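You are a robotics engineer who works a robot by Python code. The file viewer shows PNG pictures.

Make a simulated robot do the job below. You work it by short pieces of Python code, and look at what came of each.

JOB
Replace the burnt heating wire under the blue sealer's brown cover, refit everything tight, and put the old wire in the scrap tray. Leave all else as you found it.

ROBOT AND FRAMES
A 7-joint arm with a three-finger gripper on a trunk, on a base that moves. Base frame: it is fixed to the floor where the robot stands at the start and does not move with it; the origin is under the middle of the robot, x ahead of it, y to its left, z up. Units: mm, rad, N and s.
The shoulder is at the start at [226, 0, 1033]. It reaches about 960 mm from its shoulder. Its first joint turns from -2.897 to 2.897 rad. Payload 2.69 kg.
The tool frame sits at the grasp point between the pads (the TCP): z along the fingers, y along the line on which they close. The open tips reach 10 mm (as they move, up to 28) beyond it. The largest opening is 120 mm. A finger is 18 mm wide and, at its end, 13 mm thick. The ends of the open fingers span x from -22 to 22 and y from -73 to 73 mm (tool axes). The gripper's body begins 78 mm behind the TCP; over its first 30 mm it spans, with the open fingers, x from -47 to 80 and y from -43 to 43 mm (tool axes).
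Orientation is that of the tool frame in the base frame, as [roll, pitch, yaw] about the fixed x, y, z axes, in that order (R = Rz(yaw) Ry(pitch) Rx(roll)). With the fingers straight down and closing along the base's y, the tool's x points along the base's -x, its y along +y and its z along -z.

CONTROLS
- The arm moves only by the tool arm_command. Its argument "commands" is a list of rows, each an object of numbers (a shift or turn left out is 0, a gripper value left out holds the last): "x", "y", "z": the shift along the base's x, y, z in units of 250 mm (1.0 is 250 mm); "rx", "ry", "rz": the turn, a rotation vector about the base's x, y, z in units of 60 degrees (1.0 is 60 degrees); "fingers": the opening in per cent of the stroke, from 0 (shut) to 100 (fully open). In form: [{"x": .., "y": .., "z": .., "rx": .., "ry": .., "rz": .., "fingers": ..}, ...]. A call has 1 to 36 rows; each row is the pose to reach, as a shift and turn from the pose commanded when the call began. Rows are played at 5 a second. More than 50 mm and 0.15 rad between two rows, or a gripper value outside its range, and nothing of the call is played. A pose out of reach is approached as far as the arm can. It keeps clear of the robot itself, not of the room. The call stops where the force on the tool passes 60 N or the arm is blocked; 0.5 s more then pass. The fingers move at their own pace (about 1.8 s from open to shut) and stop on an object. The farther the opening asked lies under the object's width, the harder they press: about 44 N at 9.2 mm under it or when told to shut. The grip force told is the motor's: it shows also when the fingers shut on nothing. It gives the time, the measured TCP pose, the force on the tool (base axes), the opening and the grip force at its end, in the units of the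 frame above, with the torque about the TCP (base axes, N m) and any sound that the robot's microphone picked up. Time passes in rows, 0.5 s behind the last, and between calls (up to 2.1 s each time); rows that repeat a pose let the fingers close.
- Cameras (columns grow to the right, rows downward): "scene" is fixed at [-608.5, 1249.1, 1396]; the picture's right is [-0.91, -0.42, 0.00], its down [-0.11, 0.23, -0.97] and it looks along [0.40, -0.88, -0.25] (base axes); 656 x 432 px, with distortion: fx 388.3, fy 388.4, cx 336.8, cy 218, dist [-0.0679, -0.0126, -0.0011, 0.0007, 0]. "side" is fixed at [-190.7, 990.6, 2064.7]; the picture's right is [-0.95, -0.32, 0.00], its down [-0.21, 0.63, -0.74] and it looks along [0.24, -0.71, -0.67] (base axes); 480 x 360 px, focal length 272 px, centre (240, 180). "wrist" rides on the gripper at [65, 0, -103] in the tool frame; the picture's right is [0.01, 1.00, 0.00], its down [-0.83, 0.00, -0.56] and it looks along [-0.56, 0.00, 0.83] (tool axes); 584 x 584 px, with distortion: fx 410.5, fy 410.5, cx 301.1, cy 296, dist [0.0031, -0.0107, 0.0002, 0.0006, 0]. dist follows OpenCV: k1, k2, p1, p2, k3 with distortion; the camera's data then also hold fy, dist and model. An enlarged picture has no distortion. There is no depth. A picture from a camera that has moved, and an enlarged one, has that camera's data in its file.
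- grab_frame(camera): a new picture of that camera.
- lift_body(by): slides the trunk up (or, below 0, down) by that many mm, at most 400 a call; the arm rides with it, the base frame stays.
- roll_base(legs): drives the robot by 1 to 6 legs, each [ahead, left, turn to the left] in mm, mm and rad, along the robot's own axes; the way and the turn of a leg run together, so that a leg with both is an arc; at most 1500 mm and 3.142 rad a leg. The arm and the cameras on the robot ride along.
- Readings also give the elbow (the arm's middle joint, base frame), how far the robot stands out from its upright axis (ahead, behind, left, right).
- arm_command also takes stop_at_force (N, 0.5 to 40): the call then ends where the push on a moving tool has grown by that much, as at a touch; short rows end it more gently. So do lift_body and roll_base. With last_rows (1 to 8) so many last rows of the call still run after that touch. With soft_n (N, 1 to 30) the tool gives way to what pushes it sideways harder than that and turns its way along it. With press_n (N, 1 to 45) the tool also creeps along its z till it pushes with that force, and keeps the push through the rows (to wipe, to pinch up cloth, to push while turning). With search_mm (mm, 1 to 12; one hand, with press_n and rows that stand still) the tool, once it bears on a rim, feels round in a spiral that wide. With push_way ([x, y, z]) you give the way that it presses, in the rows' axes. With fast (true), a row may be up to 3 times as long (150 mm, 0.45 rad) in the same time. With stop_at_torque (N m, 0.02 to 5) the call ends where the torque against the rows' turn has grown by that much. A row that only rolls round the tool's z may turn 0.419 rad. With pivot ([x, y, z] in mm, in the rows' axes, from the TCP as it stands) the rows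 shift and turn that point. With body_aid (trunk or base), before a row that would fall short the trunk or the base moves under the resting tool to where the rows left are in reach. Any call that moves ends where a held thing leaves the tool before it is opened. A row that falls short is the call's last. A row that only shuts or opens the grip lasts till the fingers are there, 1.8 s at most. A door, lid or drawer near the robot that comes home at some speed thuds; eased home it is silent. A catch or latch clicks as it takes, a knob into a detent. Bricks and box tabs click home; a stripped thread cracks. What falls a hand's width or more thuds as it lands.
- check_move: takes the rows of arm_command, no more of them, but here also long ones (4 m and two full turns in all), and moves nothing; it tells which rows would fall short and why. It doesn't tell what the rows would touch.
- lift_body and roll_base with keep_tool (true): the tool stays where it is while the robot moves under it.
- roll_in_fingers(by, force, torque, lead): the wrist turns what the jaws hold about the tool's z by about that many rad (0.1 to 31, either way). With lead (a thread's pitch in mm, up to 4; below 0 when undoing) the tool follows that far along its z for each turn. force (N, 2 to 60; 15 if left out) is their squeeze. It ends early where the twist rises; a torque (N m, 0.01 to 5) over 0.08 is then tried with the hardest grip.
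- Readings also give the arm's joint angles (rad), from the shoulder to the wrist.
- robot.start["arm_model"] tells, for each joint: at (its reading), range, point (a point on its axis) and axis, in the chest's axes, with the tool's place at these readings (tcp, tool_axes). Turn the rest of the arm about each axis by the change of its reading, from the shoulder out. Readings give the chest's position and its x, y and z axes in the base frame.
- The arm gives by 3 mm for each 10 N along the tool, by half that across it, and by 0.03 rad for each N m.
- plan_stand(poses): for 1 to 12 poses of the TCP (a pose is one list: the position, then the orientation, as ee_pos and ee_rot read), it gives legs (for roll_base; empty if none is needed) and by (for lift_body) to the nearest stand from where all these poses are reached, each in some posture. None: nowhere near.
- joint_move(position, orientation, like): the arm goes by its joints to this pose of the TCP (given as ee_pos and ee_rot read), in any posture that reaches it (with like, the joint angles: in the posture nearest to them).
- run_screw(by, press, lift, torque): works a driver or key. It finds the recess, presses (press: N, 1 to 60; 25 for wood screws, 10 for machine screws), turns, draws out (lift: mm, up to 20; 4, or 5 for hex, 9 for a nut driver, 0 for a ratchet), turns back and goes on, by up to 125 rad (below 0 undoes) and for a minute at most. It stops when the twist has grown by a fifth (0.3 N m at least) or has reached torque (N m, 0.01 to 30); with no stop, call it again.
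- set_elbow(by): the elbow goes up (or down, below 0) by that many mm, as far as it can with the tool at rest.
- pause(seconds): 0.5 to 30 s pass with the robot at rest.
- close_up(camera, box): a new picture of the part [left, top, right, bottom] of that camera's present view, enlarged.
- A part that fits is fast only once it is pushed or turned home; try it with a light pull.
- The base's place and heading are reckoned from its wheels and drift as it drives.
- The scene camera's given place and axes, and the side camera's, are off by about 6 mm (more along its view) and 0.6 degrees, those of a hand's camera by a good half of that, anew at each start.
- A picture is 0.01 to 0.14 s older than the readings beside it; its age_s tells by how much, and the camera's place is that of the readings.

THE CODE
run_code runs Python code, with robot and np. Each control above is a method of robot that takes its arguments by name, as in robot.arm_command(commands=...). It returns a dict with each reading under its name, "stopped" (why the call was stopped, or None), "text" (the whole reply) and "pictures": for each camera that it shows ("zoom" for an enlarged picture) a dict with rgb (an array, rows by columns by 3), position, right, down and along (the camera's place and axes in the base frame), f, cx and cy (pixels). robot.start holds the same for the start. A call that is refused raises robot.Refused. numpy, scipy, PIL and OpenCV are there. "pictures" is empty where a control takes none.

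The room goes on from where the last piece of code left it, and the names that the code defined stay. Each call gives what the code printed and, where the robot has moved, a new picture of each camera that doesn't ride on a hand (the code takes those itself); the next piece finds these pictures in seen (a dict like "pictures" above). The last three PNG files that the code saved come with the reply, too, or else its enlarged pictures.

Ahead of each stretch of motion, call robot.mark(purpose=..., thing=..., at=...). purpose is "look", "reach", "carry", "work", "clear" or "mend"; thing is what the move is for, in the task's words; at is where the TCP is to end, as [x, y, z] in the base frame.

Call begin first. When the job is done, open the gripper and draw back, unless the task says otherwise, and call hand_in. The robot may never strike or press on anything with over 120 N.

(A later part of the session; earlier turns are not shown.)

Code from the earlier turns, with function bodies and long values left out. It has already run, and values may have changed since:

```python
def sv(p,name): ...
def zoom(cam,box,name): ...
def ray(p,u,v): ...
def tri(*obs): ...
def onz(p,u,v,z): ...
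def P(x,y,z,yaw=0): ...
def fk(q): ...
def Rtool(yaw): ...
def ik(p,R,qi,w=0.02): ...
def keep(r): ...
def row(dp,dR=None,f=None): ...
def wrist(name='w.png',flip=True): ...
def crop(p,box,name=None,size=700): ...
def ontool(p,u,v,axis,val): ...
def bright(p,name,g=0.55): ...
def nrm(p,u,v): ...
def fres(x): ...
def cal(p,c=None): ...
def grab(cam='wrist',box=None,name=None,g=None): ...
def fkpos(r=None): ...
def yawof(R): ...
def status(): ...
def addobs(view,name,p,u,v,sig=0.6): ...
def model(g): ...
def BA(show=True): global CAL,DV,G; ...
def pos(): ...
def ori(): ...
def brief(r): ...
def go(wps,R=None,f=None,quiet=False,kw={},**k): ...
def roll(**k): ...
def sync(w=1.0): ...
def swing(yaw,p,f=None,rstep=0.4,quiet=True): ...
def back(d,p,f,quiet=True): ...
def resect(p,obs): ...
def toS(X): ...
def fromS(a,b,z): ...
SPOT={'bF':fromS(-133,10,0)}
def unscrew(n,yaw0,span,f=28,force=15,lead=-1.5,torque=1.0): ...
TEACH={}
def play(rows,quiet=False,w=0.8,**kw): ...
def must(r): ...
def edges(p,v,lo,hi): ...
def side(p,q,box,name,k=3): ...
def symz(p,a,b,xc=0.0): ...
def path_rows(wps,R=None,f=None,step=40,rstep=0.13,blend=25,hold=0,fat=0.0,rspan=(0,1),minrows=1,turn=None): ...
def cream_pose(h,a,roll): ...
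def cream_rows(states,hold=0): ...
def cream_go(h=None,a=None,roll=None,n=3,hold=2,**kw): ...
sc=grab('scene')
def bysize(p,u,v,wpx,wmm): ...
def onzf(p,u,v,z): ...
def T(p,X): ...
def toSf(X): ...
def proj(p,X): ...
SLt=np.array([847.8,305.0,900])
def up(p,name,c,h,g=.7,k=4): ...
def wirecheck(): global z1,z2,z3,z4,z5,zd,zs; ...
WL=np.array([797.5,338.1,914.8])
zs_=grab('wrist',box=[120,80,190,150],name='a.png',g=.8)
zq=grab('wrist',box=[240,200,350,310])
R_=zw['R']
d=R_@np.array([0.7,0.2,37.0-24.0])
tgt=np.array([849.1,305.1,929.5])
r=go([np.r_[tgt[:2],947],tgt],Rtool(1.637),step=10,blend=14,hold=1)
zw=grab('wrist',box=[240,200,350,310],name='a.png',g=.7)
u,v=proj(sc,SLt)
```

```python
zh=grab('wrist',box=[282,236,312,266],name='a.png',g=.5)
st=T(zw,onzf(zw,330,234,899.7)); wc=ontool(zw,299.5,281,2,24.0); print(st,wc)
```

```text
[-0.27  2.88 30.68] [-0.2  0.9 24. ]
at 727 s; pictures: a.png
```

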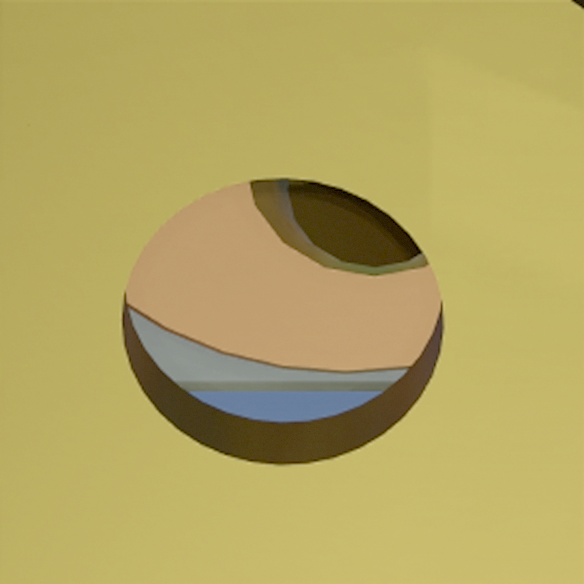

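```python
st=T(zh,onzf(zh,373,189,899.7)); print(st)
d=zh['R']@np.array([st[0]+0.2,0.8*(st[1]-0.9),3.6])
r=play([row(d*k) for k in (0.5,0.85,1,1)])
zh=grab('wrist',box=[282,236,312,266],name='a.png',g=.5)
```

```text
[-0.34  2.9  30.68]
ee [849.4, 303.5, 926.1] cam [849.3, 303.0, 924.4] est [849.3, 303.4, 925.5] yaw 1.636 tilt [-0.0, -0.001] F [0.0, -0.8, 0.7] T [-0.03, -0.02, -0.01] w 18.4 gf 16.6 elb [589.0, 55.0, 1128.0] t 727.4 stop None
at 727 s; pictures: scene, side, a.png
```

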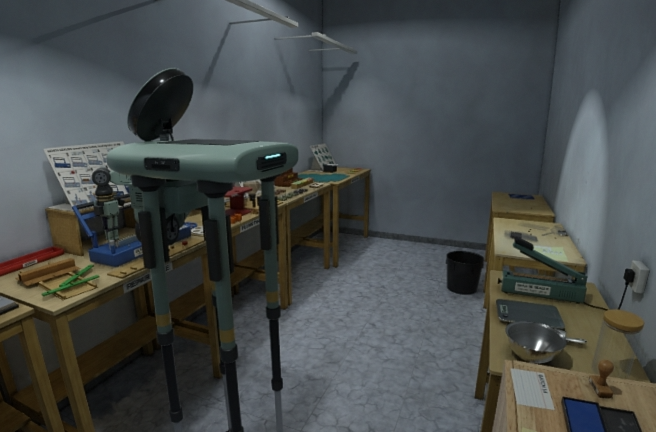

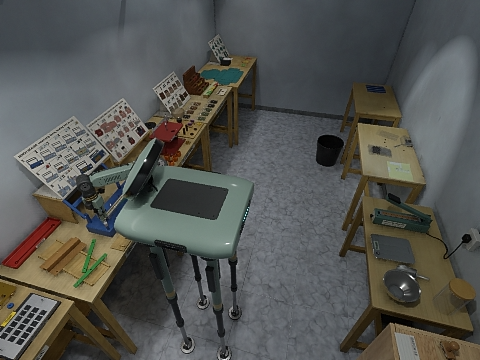

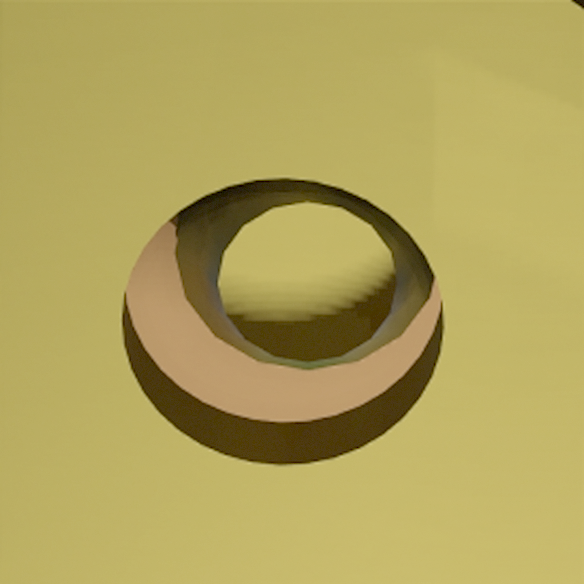

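```python
d=zh['R']@np.array([0,0.3,6.8])
r=play([row(d*k) for k in (0.25,0.5,0.75,1,1)],stop_at_force=4)
zw=grab('wrist',box=[240,200,350,310],name='a.png',g=.7)
if pos()[2]<921.5:
    robot.mark(purpose='clear',thing='left brass washer on its stud',at=(pos()+[0,0,30]).round().tolist())
    must(play([row([0,0,0],None,26)]*2))
    zw=grab('wrist',box=[240,200,350,310],name='b.png',g=.7)
```

```text
ee [848.2, 304.4, 918.6] cam [848.4, 304.3, 919.8] est [848.5, 304.1, 919.2] yaw 1.635 tilt [-0.0, -0.003] F [-0.4, -0.8, 0.4] T [-0.01, 0.01, 0.02] w 18.4 gf 16.7 elb [589.0, 54.0, 1124.0] t 728.6 stop None
ee [848.2, 304.4, 918.6] cam [848.4, 304.3, 919.8] est [848.4, 304.2, 919.3] yaw 1.635 tilt [-0.0, -0.003] F [0.6, 0.5, -1.1] T [0.02, 0.03, 0.01] w 31.8 gf 0.0 elb [589.0, 54.0, 1124.0] t 729.6 stop None
  > mean force: [0.05, 0.12, -0.14]
at 730 s; pictures: scene, side, a.png, b.png
```

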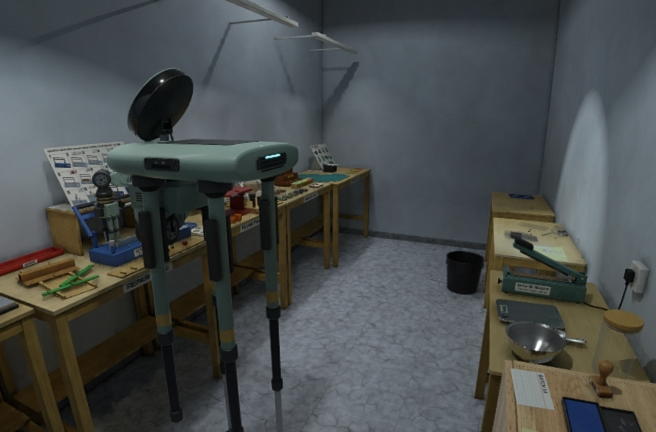

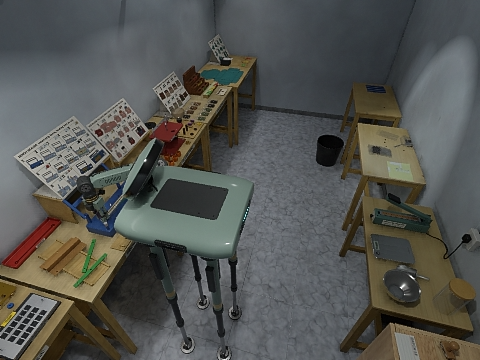

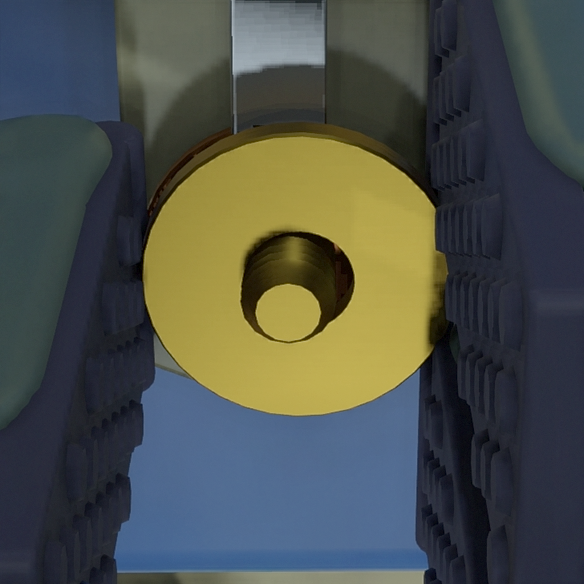

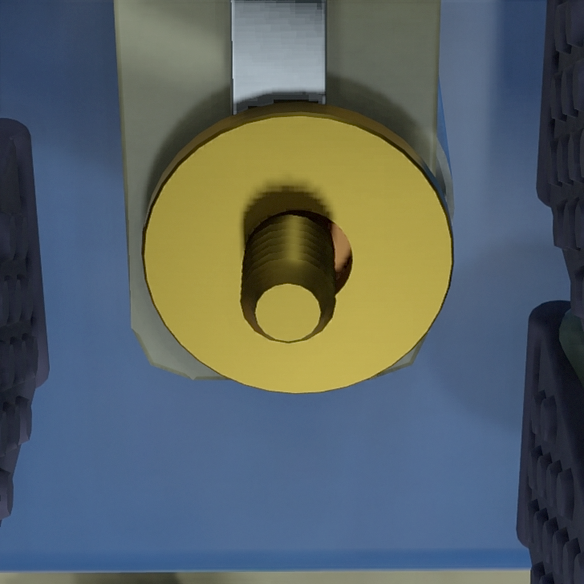

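```python
print(T(zw,onzf(zw,289,313,899.7)), onzf(zw,289,313,899.7))
TEACH['SL_pic']=(pos(),ori(),(289,313))
WR=np.array([818.2,17.9,914.8])
robot.mark(purpose='reach',thing='right brass washer',at=[818,18,939])
p0=pos()
r=go([p0+[0,0,42],np.r_[WR[:2],964],np.r_[WR[:2],953]],Rtool(1.637),f=26,step=34,blend=30)
pL=grab('wrist',name='a.png',g=.7)
zw=grab('wrist',box=[240,190,350,300],name='b.png',g=.8)
```

```text
[-0.38  0.25 20.13] [848.17460389 304.60661685 899.7       ]
ee [818.5, 18.0, 950.9] cam [818.6, 18.1, 952.0] est [818.5, 17.9, 951.7] yaw 1.637 tilt [-0.001, 0.003] F [0.4, -0.4, 0.3] T [0.02, -0.01, -0.02] w 31.8 gf 0.1 elb [463.0, 26.0, 1110.0] t 732.6 stop None
at 733 s; pictures: scene, side, a.png, b.png
```

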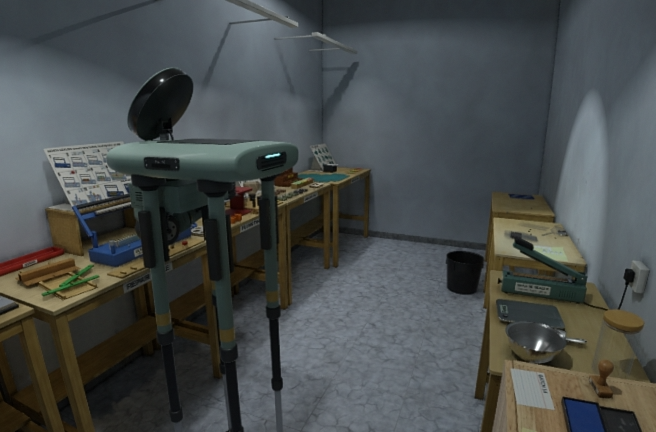

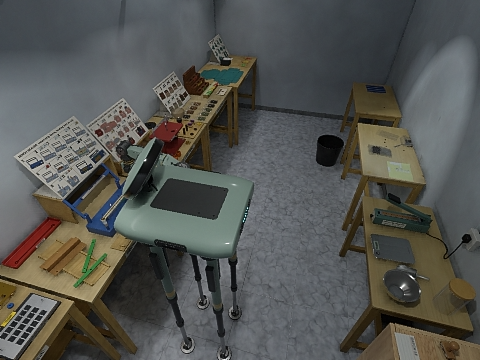

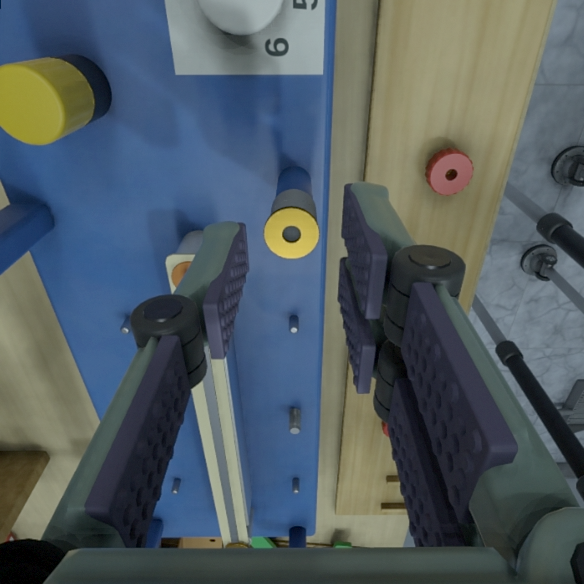

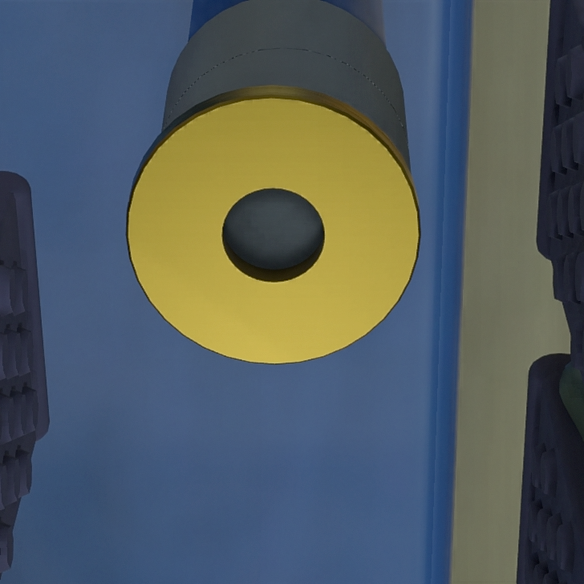

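```python
X,t=bysize(zw,273.5,235,292,20); print(X,t)
d=zw['R']@np.array([t[0]+0.1,t[1]-0.9,t[2]-24.2])
r=play([row(d*k) for k in (0.25,0.5,0.75,1,1)],stop_at_force=4)
zw=grab('wrist',box=[240,200,350,310],name='a.png',g=.7)
```

```text
[819.48518562  18.24526591 914.11357028] [ 0.11 -0.93 37.84]
ee [820.0, 16.5, 939.0] cam [819.5, 17.6, 939.0] est [820.0, 17.2, 938.8] yaw 1.637 tilt [0.0, 0.002] F [0.2, 0.3, -0.5] T [0.02, 0.03, 0.03] w 31.8 gf 0.0 elb [465.0, 26.0, 1103.0] t 733.9 stop None
at 734 s; pictures: scene, side, a.png
```

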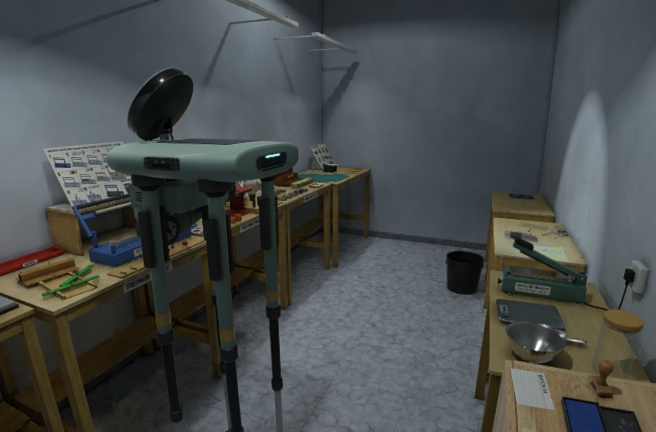

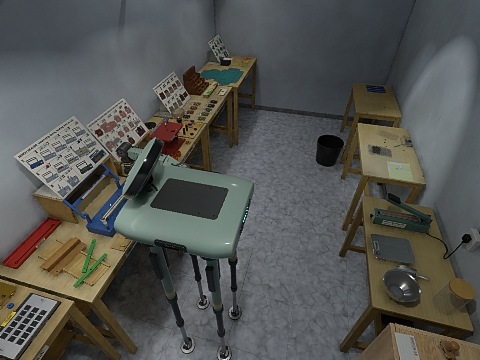

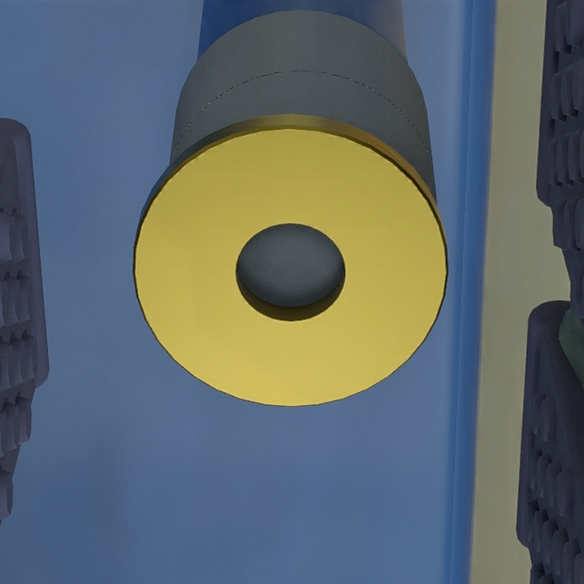

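```python
print(bysize(zw,290.5,272,313,20))
r=must(play([row([0,0,-0.8],None,26),row([0,0,-0.8],None,11.2),row([0,0,-0.8],None,11.2),row([0,0,-0.8],None,11.2)]))
zw=grab('wrist',box=[240,200,350,310],name='a.png',g=.7)
robot.mark(purpose='carry',thing='right brass washer onto the right stud',at=[865,55,919])
if r['gripper_force']>10:
    r=play([row([0,0,k]) for k in (2,5,8,9)],stop_at_force=15)
    zw2=grab('wrist',box=[240,200,350,310],name='b.png',g=.7)
```

```text
(array([819.16966305,  17.98885762, 913.49103815]), array([-0.33,  0.31, 25.47]))
ee [818.5, 17.2, 938.3] cam [820.1, 17.9, 938.0] est [819.4, 17.2, 938.3] yaw 1.637 tilt [0.001, 0.001] F [0.9, -0.5, -0.1] T [0.0, 0.01, -0.01] w 18.2 gf 17.2 elb [466.0, 22.0, 1101.0] t 735.2 stop None
  > mean force: [-0.2, 0.07, 0.05]
ee [818.8, 17.6, 945.5] cam [819.7, 17.5, 944.8] est [819.6, 17.6, 945.9] yaw 1.637 tilt [0.0, 0.002] F [0.5, 0.1, 0.3] T [0.01, -0.03, 0.02] w 18.2 gf 18.0 elb [467.0, 25.0, 1107.0] t 736.3 stop None
at 736 s; pictures: scene, side, a.png, b.png
```

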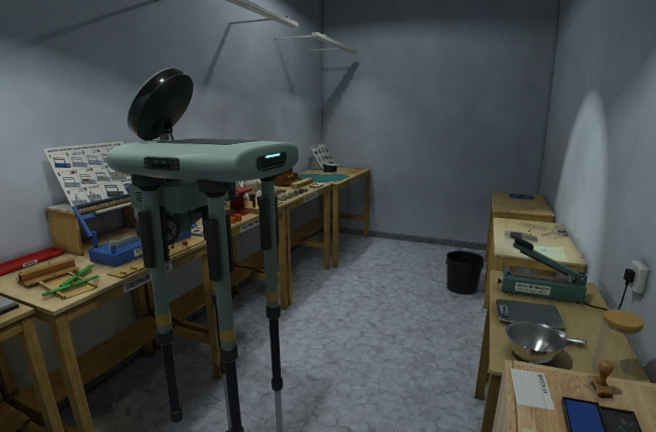

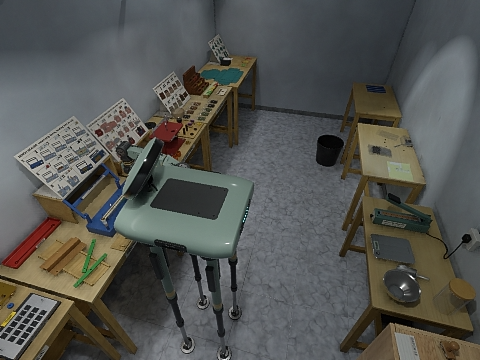

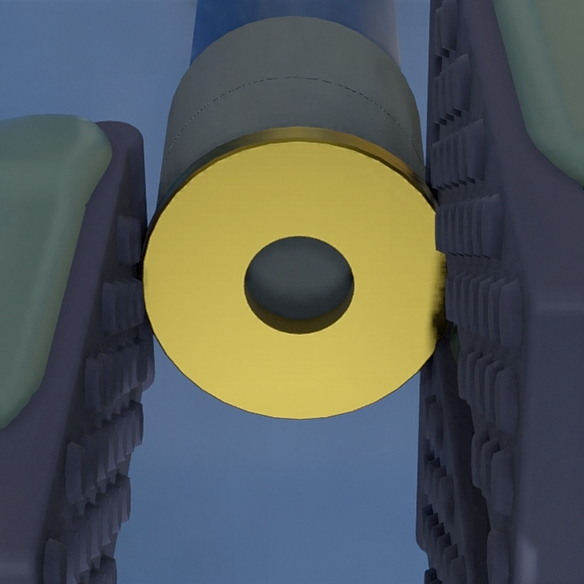

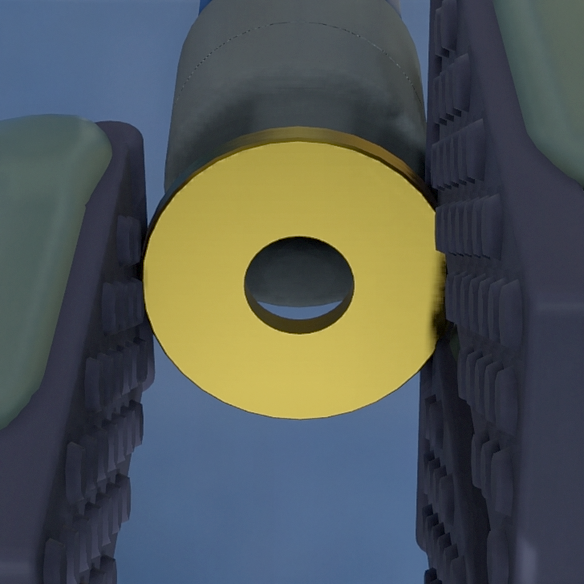

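```python
tgt=np.array([864.6,54.0,929.5])
r=go([np.r_[tgt[:2],946],tgt],Rtool(1.637),step=10,blend=14,hold=1)
zw=grab('wrist',box=[240,200,350,310],name='a.png',g=.7)
zh=grab('wrist',box=[282,236,312,266],name='b.png',g=.5)
```

```text
ee [865.2, 54.0, 930.3] cam [865.1, 53.9, 930.6] est [864.8, 53.9, 930.0] yaw 1.637 tilt [0.0, 0.001] F [0.6, -0.8, -0.4] T [0.03, -0.03, 0.04] w 18.2 gf 17.7 elb [510.0, 26.0, 1103.0] t 738.6 stop None
at 739 s; pictures: scene, side, a.png, b.png
```

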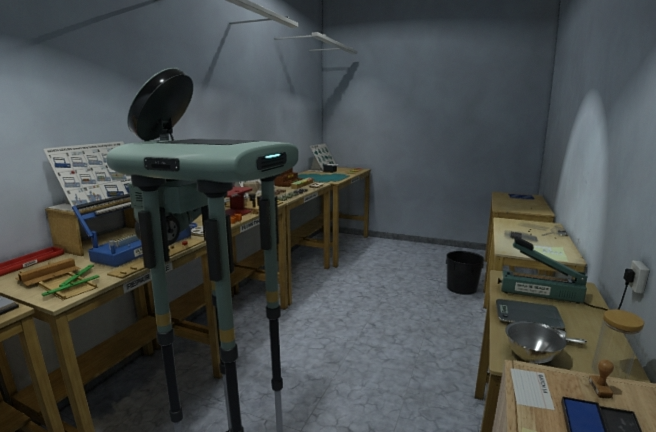

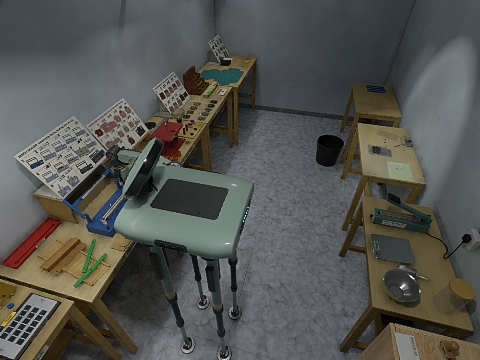

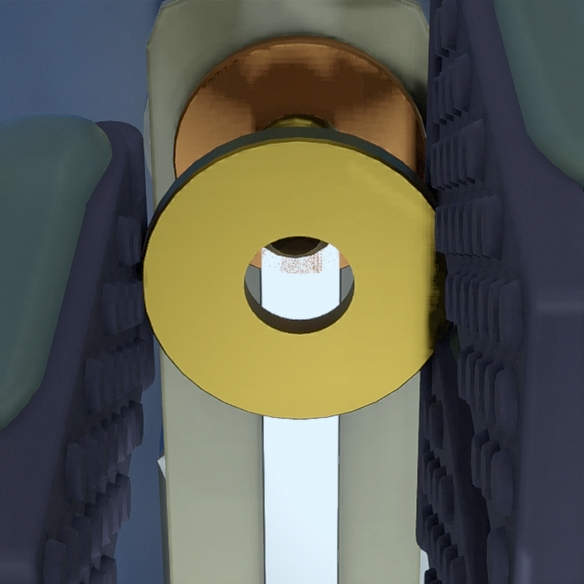

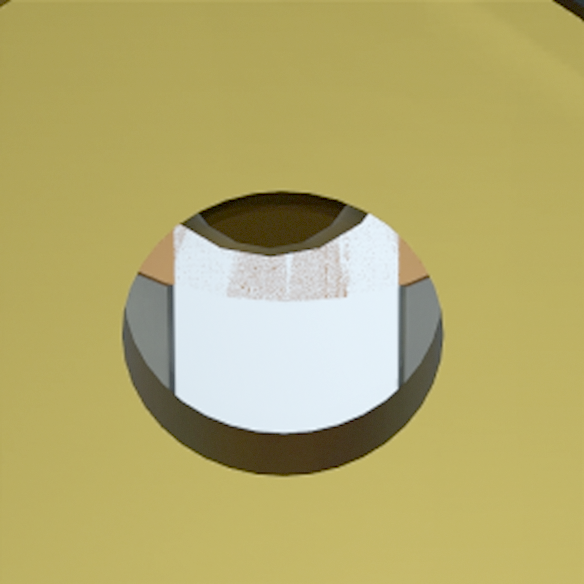

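```python
st=T(zh,onzf(zh,274,171,899.7)); wc=ontool(zh,283,333,2,24.3); print(st,wc)
d=zh['R']@np.array([0.8*(st[0]-wc[0]),0.8*(st[1]-wc[1]),4.2])
r=play([row(d*k) for k in (0.5,0.85,1,1)])
zh=grab('wrist',box=[282,236,312,266],name='a.png',g=.5)
```

```text
[3.000e-02 6.500e-01 3.088e+01] [-0.6  0.9 24.3]
ee [865.8, 53.6, 925.7] cam [865.4, 54.7, 926.5] est [865.2, 53.7, 926.0] yaw 1.636 tilt [0.001, 0.002] F [0.5, -0.1, -0.4] T [0.02, 0.02, 0.0] w 18.2 gf 17.8 elb [510.0, 28.0, 1097.0] t 739.5 stop None
at 740 s; pictures: scene, side, a.png
```

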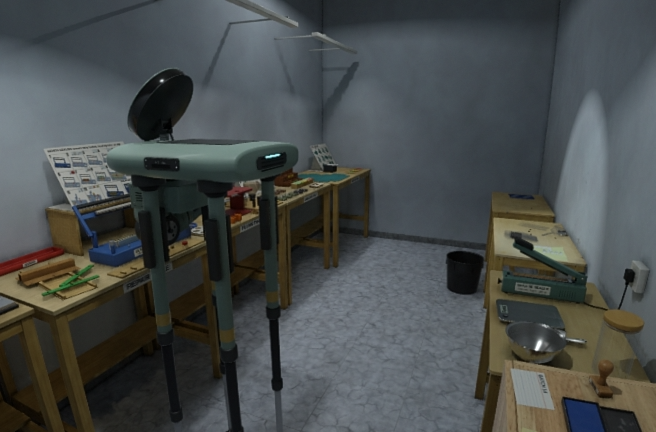

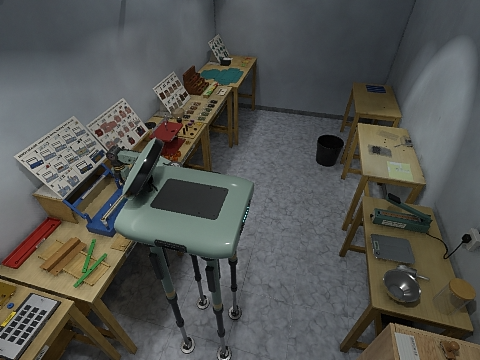

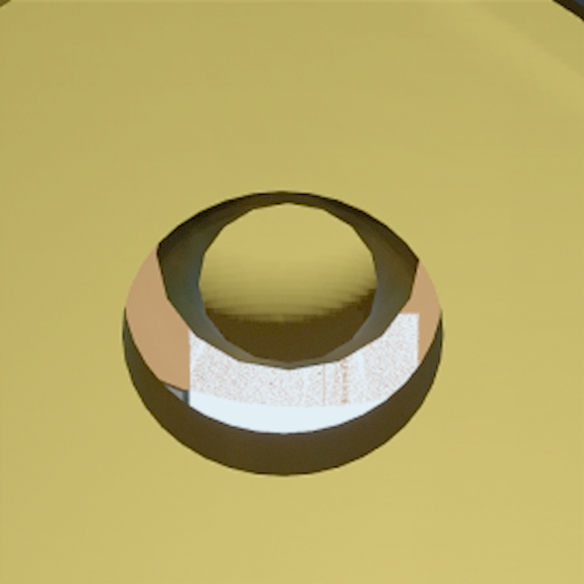

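```python
d=zh['R']@np.array([0,0,6.6])
r=play([row(d*k) for k in (0.25,0.5,0.75,1,1)],stop_at_force=4)
zw=grab('wrist',box=[240,200,350,310],name='a.png',g=.7)
if pos()[2]<921.5:
    robot.mark(purpose='clear',thing='right brass washer on its stud',at=(pos()+[0,0,30]).round().tolist())
    must(play([row([0,0,0],None,26)]*2))
    zw=grab('wrist',box=[240,200,350,310],name='b.png',g=.7)
    pL=grab('wrist',name='c.png',g=.7)
```

```text
ee [864.1, 54.9, 918.5] cam [865.8, 54.1, 919.2] est [864.8, 54.0, 918.8] yaw 1.636 tilt [0.001, 0.002] F [0.1, -0.6, -0.4] T [-0.04, -0.03, -0.03] w 18.2 gf 17.9 elb [510.0, 25.0, 1098.0] t 740.8 stop None
ee [864.1, 54.9, 918.5] cam [865.8, 54.1, 919.1] est [864.7, 54.0, 918.6] yaw 1.636 tilt [0.001, 0.002] F [0.5, -0.3, 0.1] T [0.01, -0.03, -0.04] w 31.6 gf 0.0 elb [510.0, 25.0, 1098.0] t 741.8 stop None
  > mean force: [-0.36, 0.11, 0.12]
at 742 s; pictures: scene, side, a.png, b.png, c.png
```

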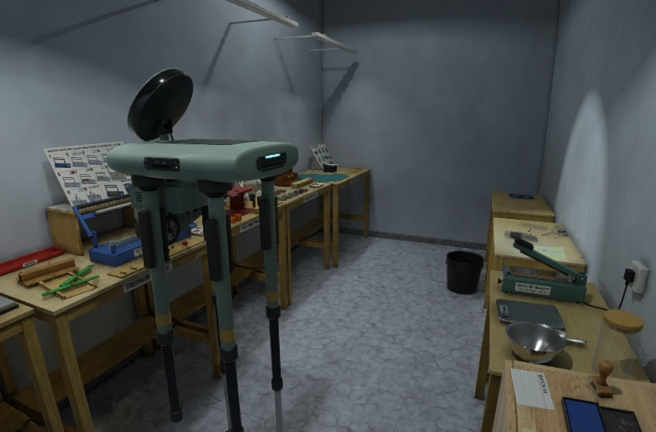

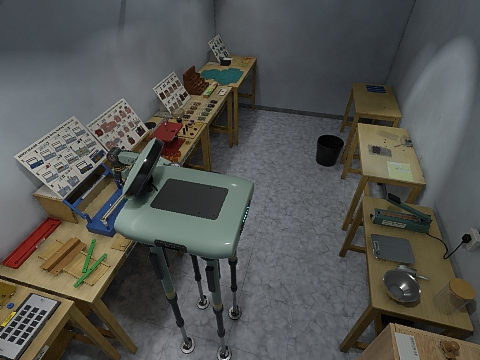

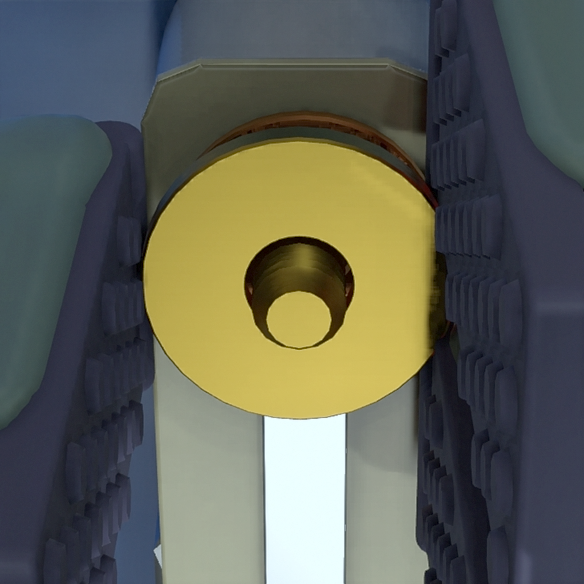

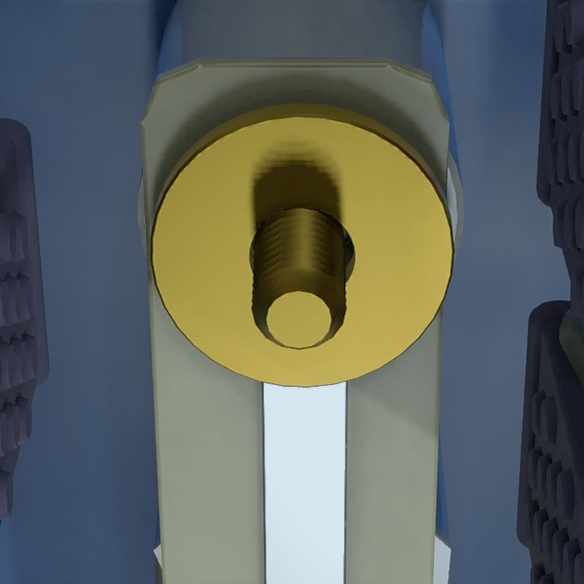

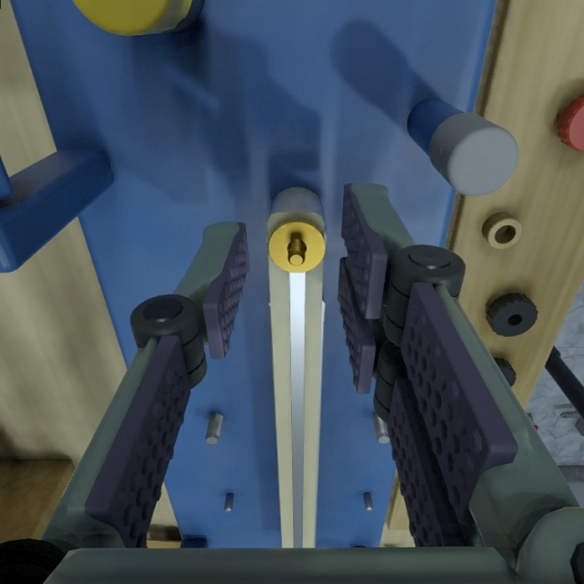

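```python
print(T(zw,onzf(zw,299,320,899.7)), onzf(zw,299,320,899.7))
TEACH['SR_pic']=(pos(),ori(),(299,320))
N=SPOT['rR']
robot.mark(purpose='reach',thing='right red nut',at=[731,20,840])
p0=pos()
r=go([p0+[0,0,38],np.r_[N[0]+0.9,N[1],955],np.r_[N[0]+0.9,N[1],858]],Rtool(1.637),f=31,step=30,blend=40,fat=0.15)
pL=grab('wrist',name='a.png',g=.7)
zw=grab('wrist',box=[240,190,350,300],name='b.png',g=.8)
```

```text
[-0.48  0.87 19.41] [864.96350046  54.57611256 899.7       ]
ee [730.0, 21.1, 858.7] cam [730.7, 21.7, 857.7] est [730.9, 21.1, 858.2] yaw 1.637 tilt [0.001, 0.001] F [-0.4, -0.7, -0.6] T [0.02, 0.0, 0.0] w 37.2 gf 0.1 elb [370.0, 35.0, 1072.0] t 744.5 stop None
at 744 s; pictures: scene, side, a.png, b.png
```

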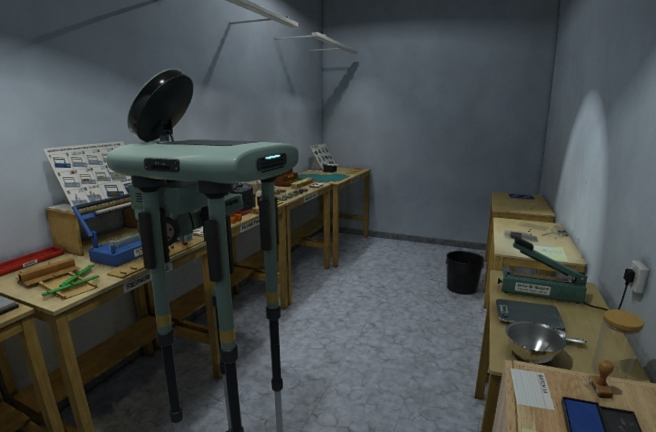

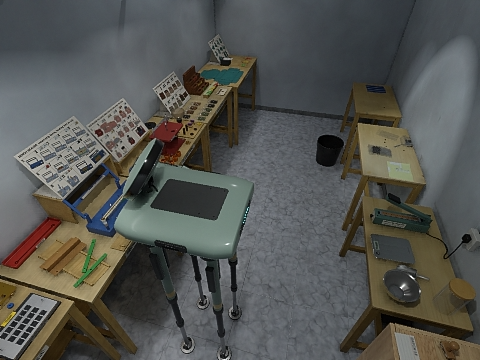

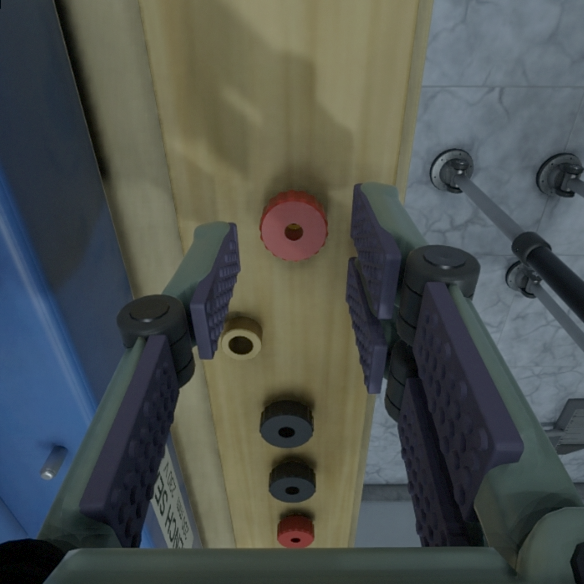

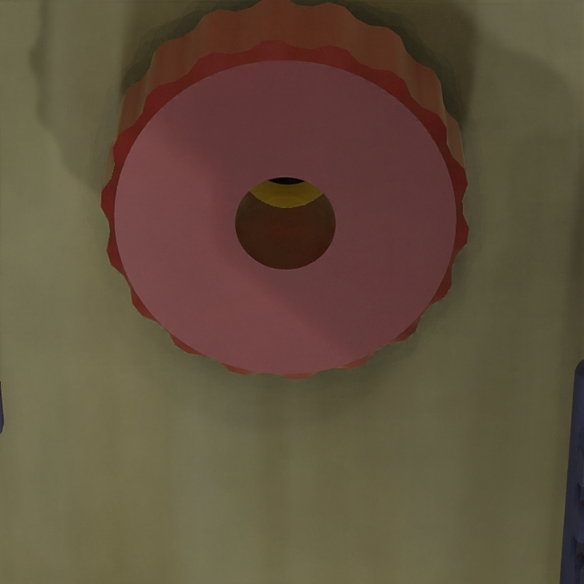

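```python
X=onzf(zw,285.5,223.5,821.4); t=T(zw,X); print(X,t, np.linalg.norm(onzf(zw,115,215,821.4)-onzf(zw,456,215,821.4)), np.linalg.norm(onzf(zw,235,223,821.4)-onzf(zw,336,223,821.4)))
d=zw['R']@np.array([t[0],t[1]-0.6,0])+np.array([0,0,839.3-pos()[2]])
r=play([row(d*k) for k in (0.2,0.45,0.7,0.9,1,1)],stop_at_force=4)
zw=grab('wrist',box=[235,195,355,315],name='a.png',g=.7)
r=must(play([row([0,0,0],None,16)]*3))
zw=grab('wrist',box=[235,195,355,315],name='b.png',g=.7)
```

```text
[730.92962966  20.09255398 821.4       ] [ 1.71 -0.08 36.25] 22.954451358284857 6.814072114042419
ee [733.0, 17.9, 840.2] cam [730.7, 19.2, 839.1] est [731.8, 18.7, 839.7] yaw 1.637 tilt [0.0, 0.002] F [0.3, 0.4, 0.2] T [-0.01, -0.01, -0.02] w 37.2 gf 0.1 elb [368.0, 33.0, 1068.0] t 745.8 stop None
ee [733.0, 17.9, 840.2] cam [730.8, 19.2, 839.1] est [731.8, 18.4, 839.8] yaw 1.637 tilt [0.0, 0.002] F [-0.9, 0.0, 0.0] T [0.0, 0.01, 0.04] w 24.0 gf 17.0 elb [368.0, 33.0, 1068.0] t 747.0 stop None
  > mean force: [0.01, 0.19, -0.06]
at 747 s; pictures: scene, side, a.png, b.png
```

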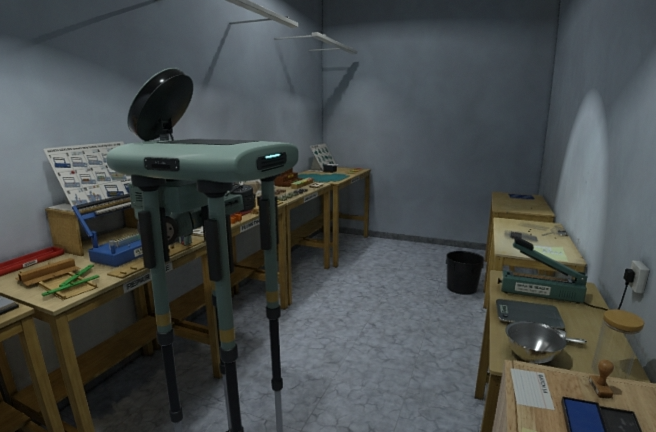

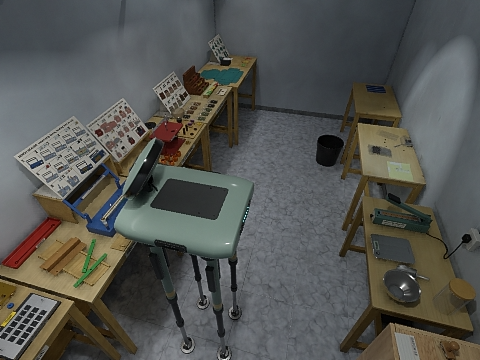

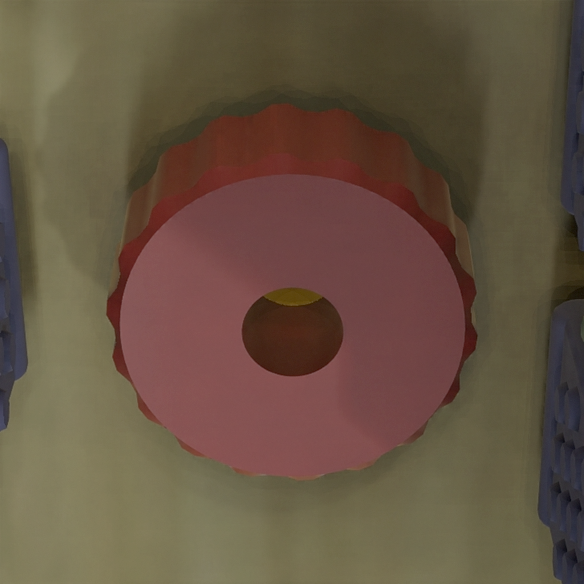

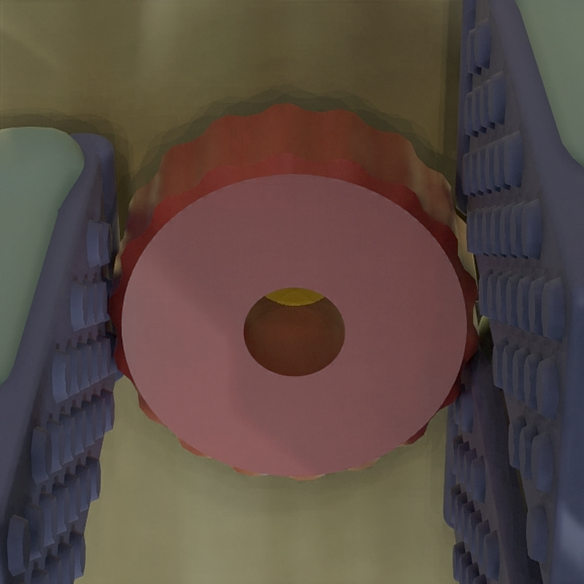

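```python
print(bysize(zw,294.5,332,344,22.95), T(zw,onzf(zw,294.5,332,821.4)))
robot.mark(purpose='carry',thing='right red nut onto the right stud',at=[865,54,926])
p0=pos()
r=go([np.r_[p0[:2],965],[864.8,54.0,965],[864.8,54.0,956]],Rtool(1.637),step=26,blend=40,hold=1)
zw=grab('wrist',box=[235,175,375,315],name='a.png',g=.7)
zq=grab('wrist',box=[265,175,325,235],name='b.png',g=.7)
```

```text
(array([730.18426062,  19.99814302, 821.02715633]), array([-0.8 ,  0.59, 18.03])) [-0.59  0.6  17.65]
ee [865.0, 54.5, 959.3] cam [864.7, 55.2, 957.1] est [864.9, 54.8, 957.7] yaw 1.637 tilt [0.0, -0.004] F [-0.3, 0.3, -0.3] T [-0.02, 0.0, -0.01] w 24.0 gf 17.6 elb [511.0, 38.0, 1132.0] t 750.0 stop None
at 750 s; pictures: scene, side, a.png, b.png
```

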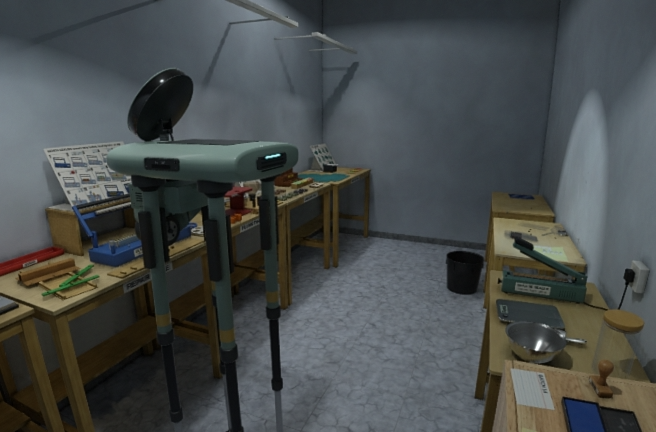

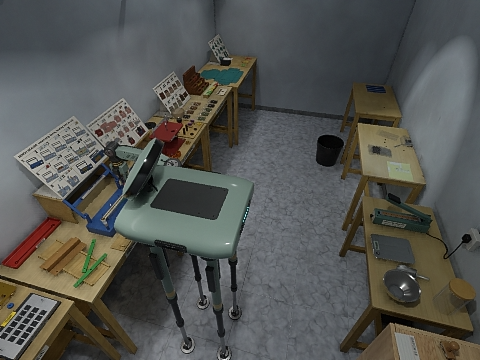

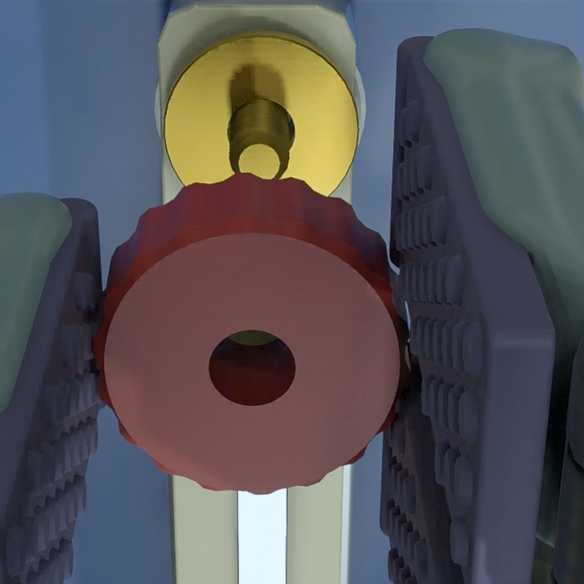

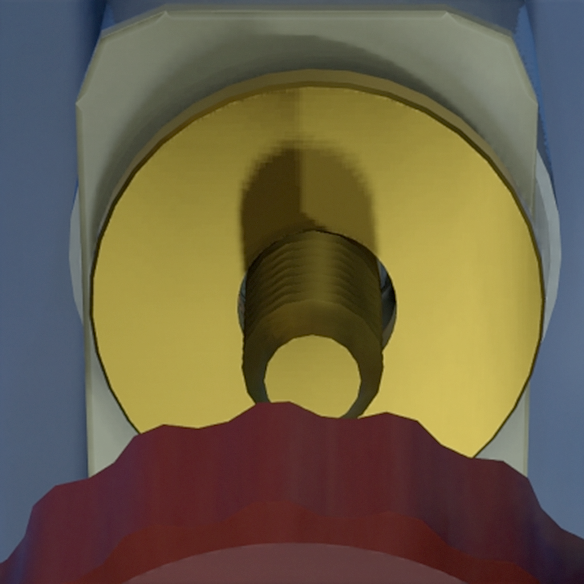

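```python
St=onzf(zq,313,380,899.7); Ce=(onzf(zq,165,11,887.7)+onzf(zq,447,9,887.7))/2
print(St,T(zq,St),St-Ce); dCR=St-Ce
nutT=np.array([-0.7,0.6,30.4])
nb=zq['tcp']+zq['R']@nutT; print('nut bottom',nb)
d=St-nb; d[2]+=3.2; print(d)
r=play([row(d*k) for k in (0.2,0.5,0.8,0.95,1,1)])
zq=grab('wrist',box=[255,190,335,270],name='a.png',g=.7)
```

```text
[863.62113396  55.18577864 899.7       ] [-0.22  1.1  57.38] [-1.02502022 11.6339762  12.        ]
nut bottom [864.05362852  55.78593536 926.68225052]
[ -0.43249456  -0.60015672 -23.78225052]
ee [864.1, 53.2, 931.8] cam [863.6, 52.9, 932.8] est [864.0, 53.8, 933.0] yaw 1.639 tilt [0.001, -0.004] F [0.3, -0.1, 0.1] T [-0.02, 0.01, 0.01] w 24.0 gf 17.2 elb [502.0, 33.0, 1124.0] t 751.4 stop None
at 751 s; pictures: scene, side, a.png
```

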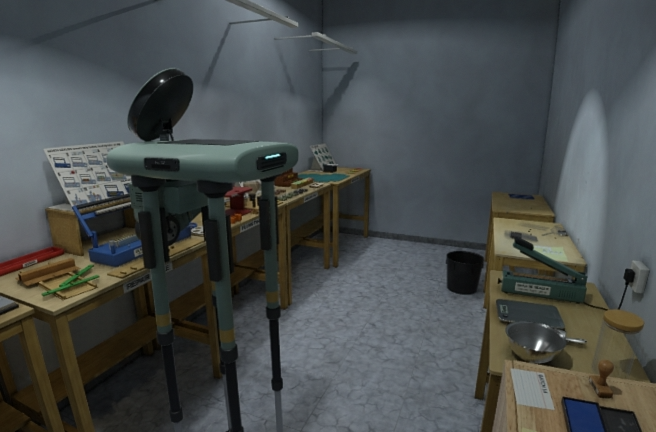

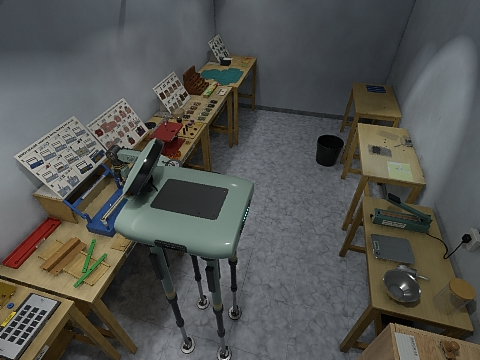

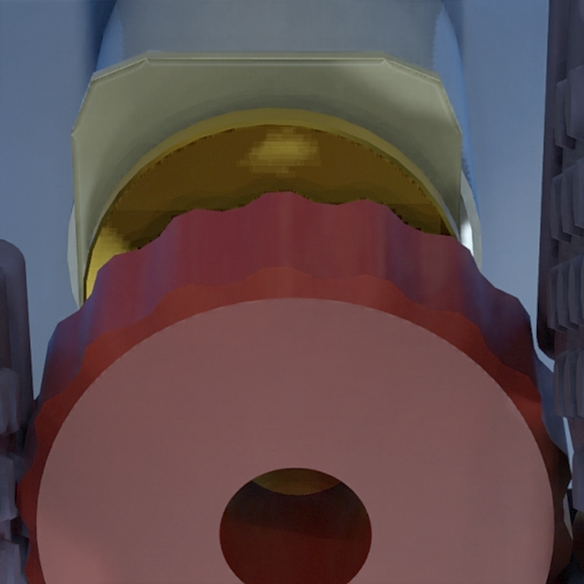

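```python
Ce=(onzf(zq,147,58,887.7)+onzf(zq,386,57,887.7))/2
St=Ce+dCR; print(St,T(zq,St),T(zq,St)-nutT)
```

```text
[864.35001728  53.38185639 899.7       ] [-0.52 -0.69 33.14] [ 0.18 -1.29  2.74]
at 751 s; pictures: none, as the robot has not moved
```

```python
d=zq['R']@np.array([0.15,-1.1,1.8])
r=play([row(d*k) for k in (0.6,1,1)])
zq=grab('wrist',box=[255,190,335,270],name='a.png',g=.7)
```

```text
ee [865.9, 52.4, 931.9] cam [865.3, 53.7, 932.0] est [865.4, 53.3, 931.8] yaw 1.639 tilt [0.001, -0.004] F [0.4, -0.4, 0.3] T [0.02, 0.0, 0.0] w 24.0 gf 17.1 elb [508.0, 32.0, 1118.0] t 752.1 stop None
at 752 s; pictures: scene, side, a.png
```

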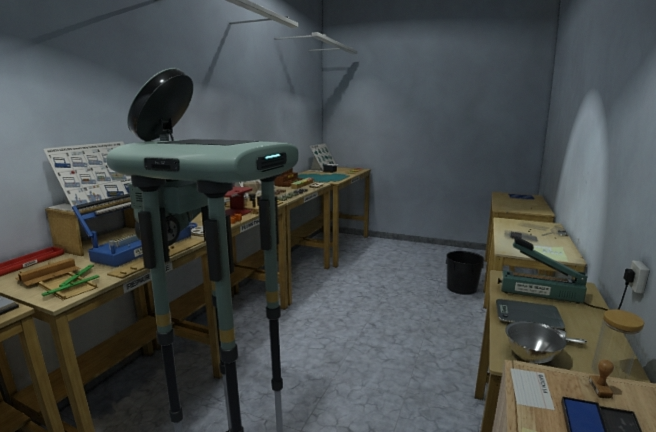

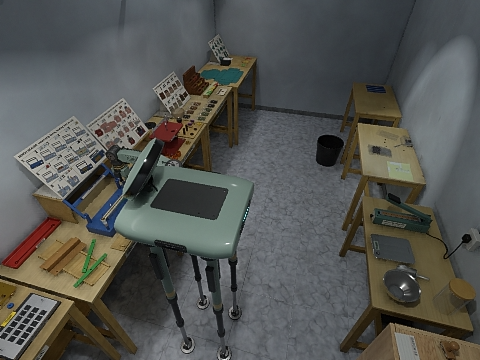

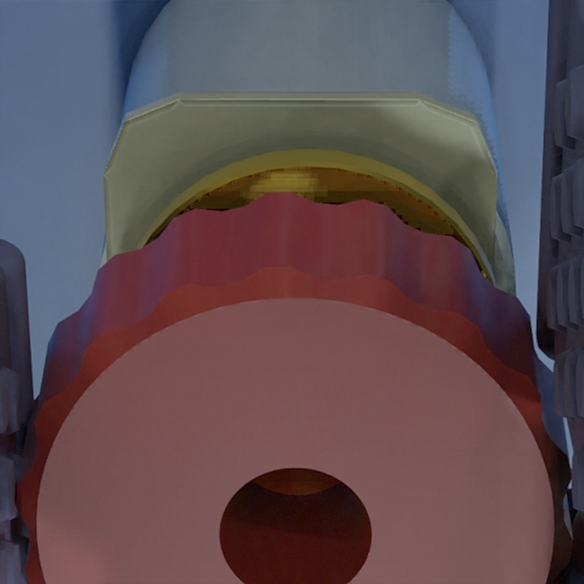

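```python
Ce=(onzf(zq,180,99,887.7)+onzf(zq,421,98,887.7))/2
St=Ce+dCR; e=T(zq,St)-nutT; print(St,e)
dl=zq['R']@np.array([np.clip(0.55*e[0],-1,1),0.55*e[1],0])
rows=[row(dl+[0,0,-0.5])]+[row(dl+[0,0,-k]) for k in np.arange(1.5,10,1.0)]
r=play(rows,stop_at_force=4)
zq=grab('wrist',box=[255,190,335,270],name='a.png',g=.7)
```

```text
[864.19270598  55.89243866 899.7       ] [-1.65  0.4   1.92]
ee [864.9, 53.4, 927.3] cam [865.8, 56.2, 926.2] est [865.2, 55.0, 926.6] yaw 1.638 tilt [0.002, -0.005] F [0.1, -0.1, 0.7] T [-0.05, -0.05, -0.05] w 24.0 gf 16.5 elb [504.0, 29.0, 1117.0] t 754.5 stop stopped in row 9: the force on the tool changed by as much as was asked; the commanded pose now lies on the row's line, as far along as the tool got
  > stopped in row 9: the force on the tool changed by as much as was asked; the commanded pose now lies on the row's line, as far along as the tool got
at 754 s; pictures: scene, side, a.png
```

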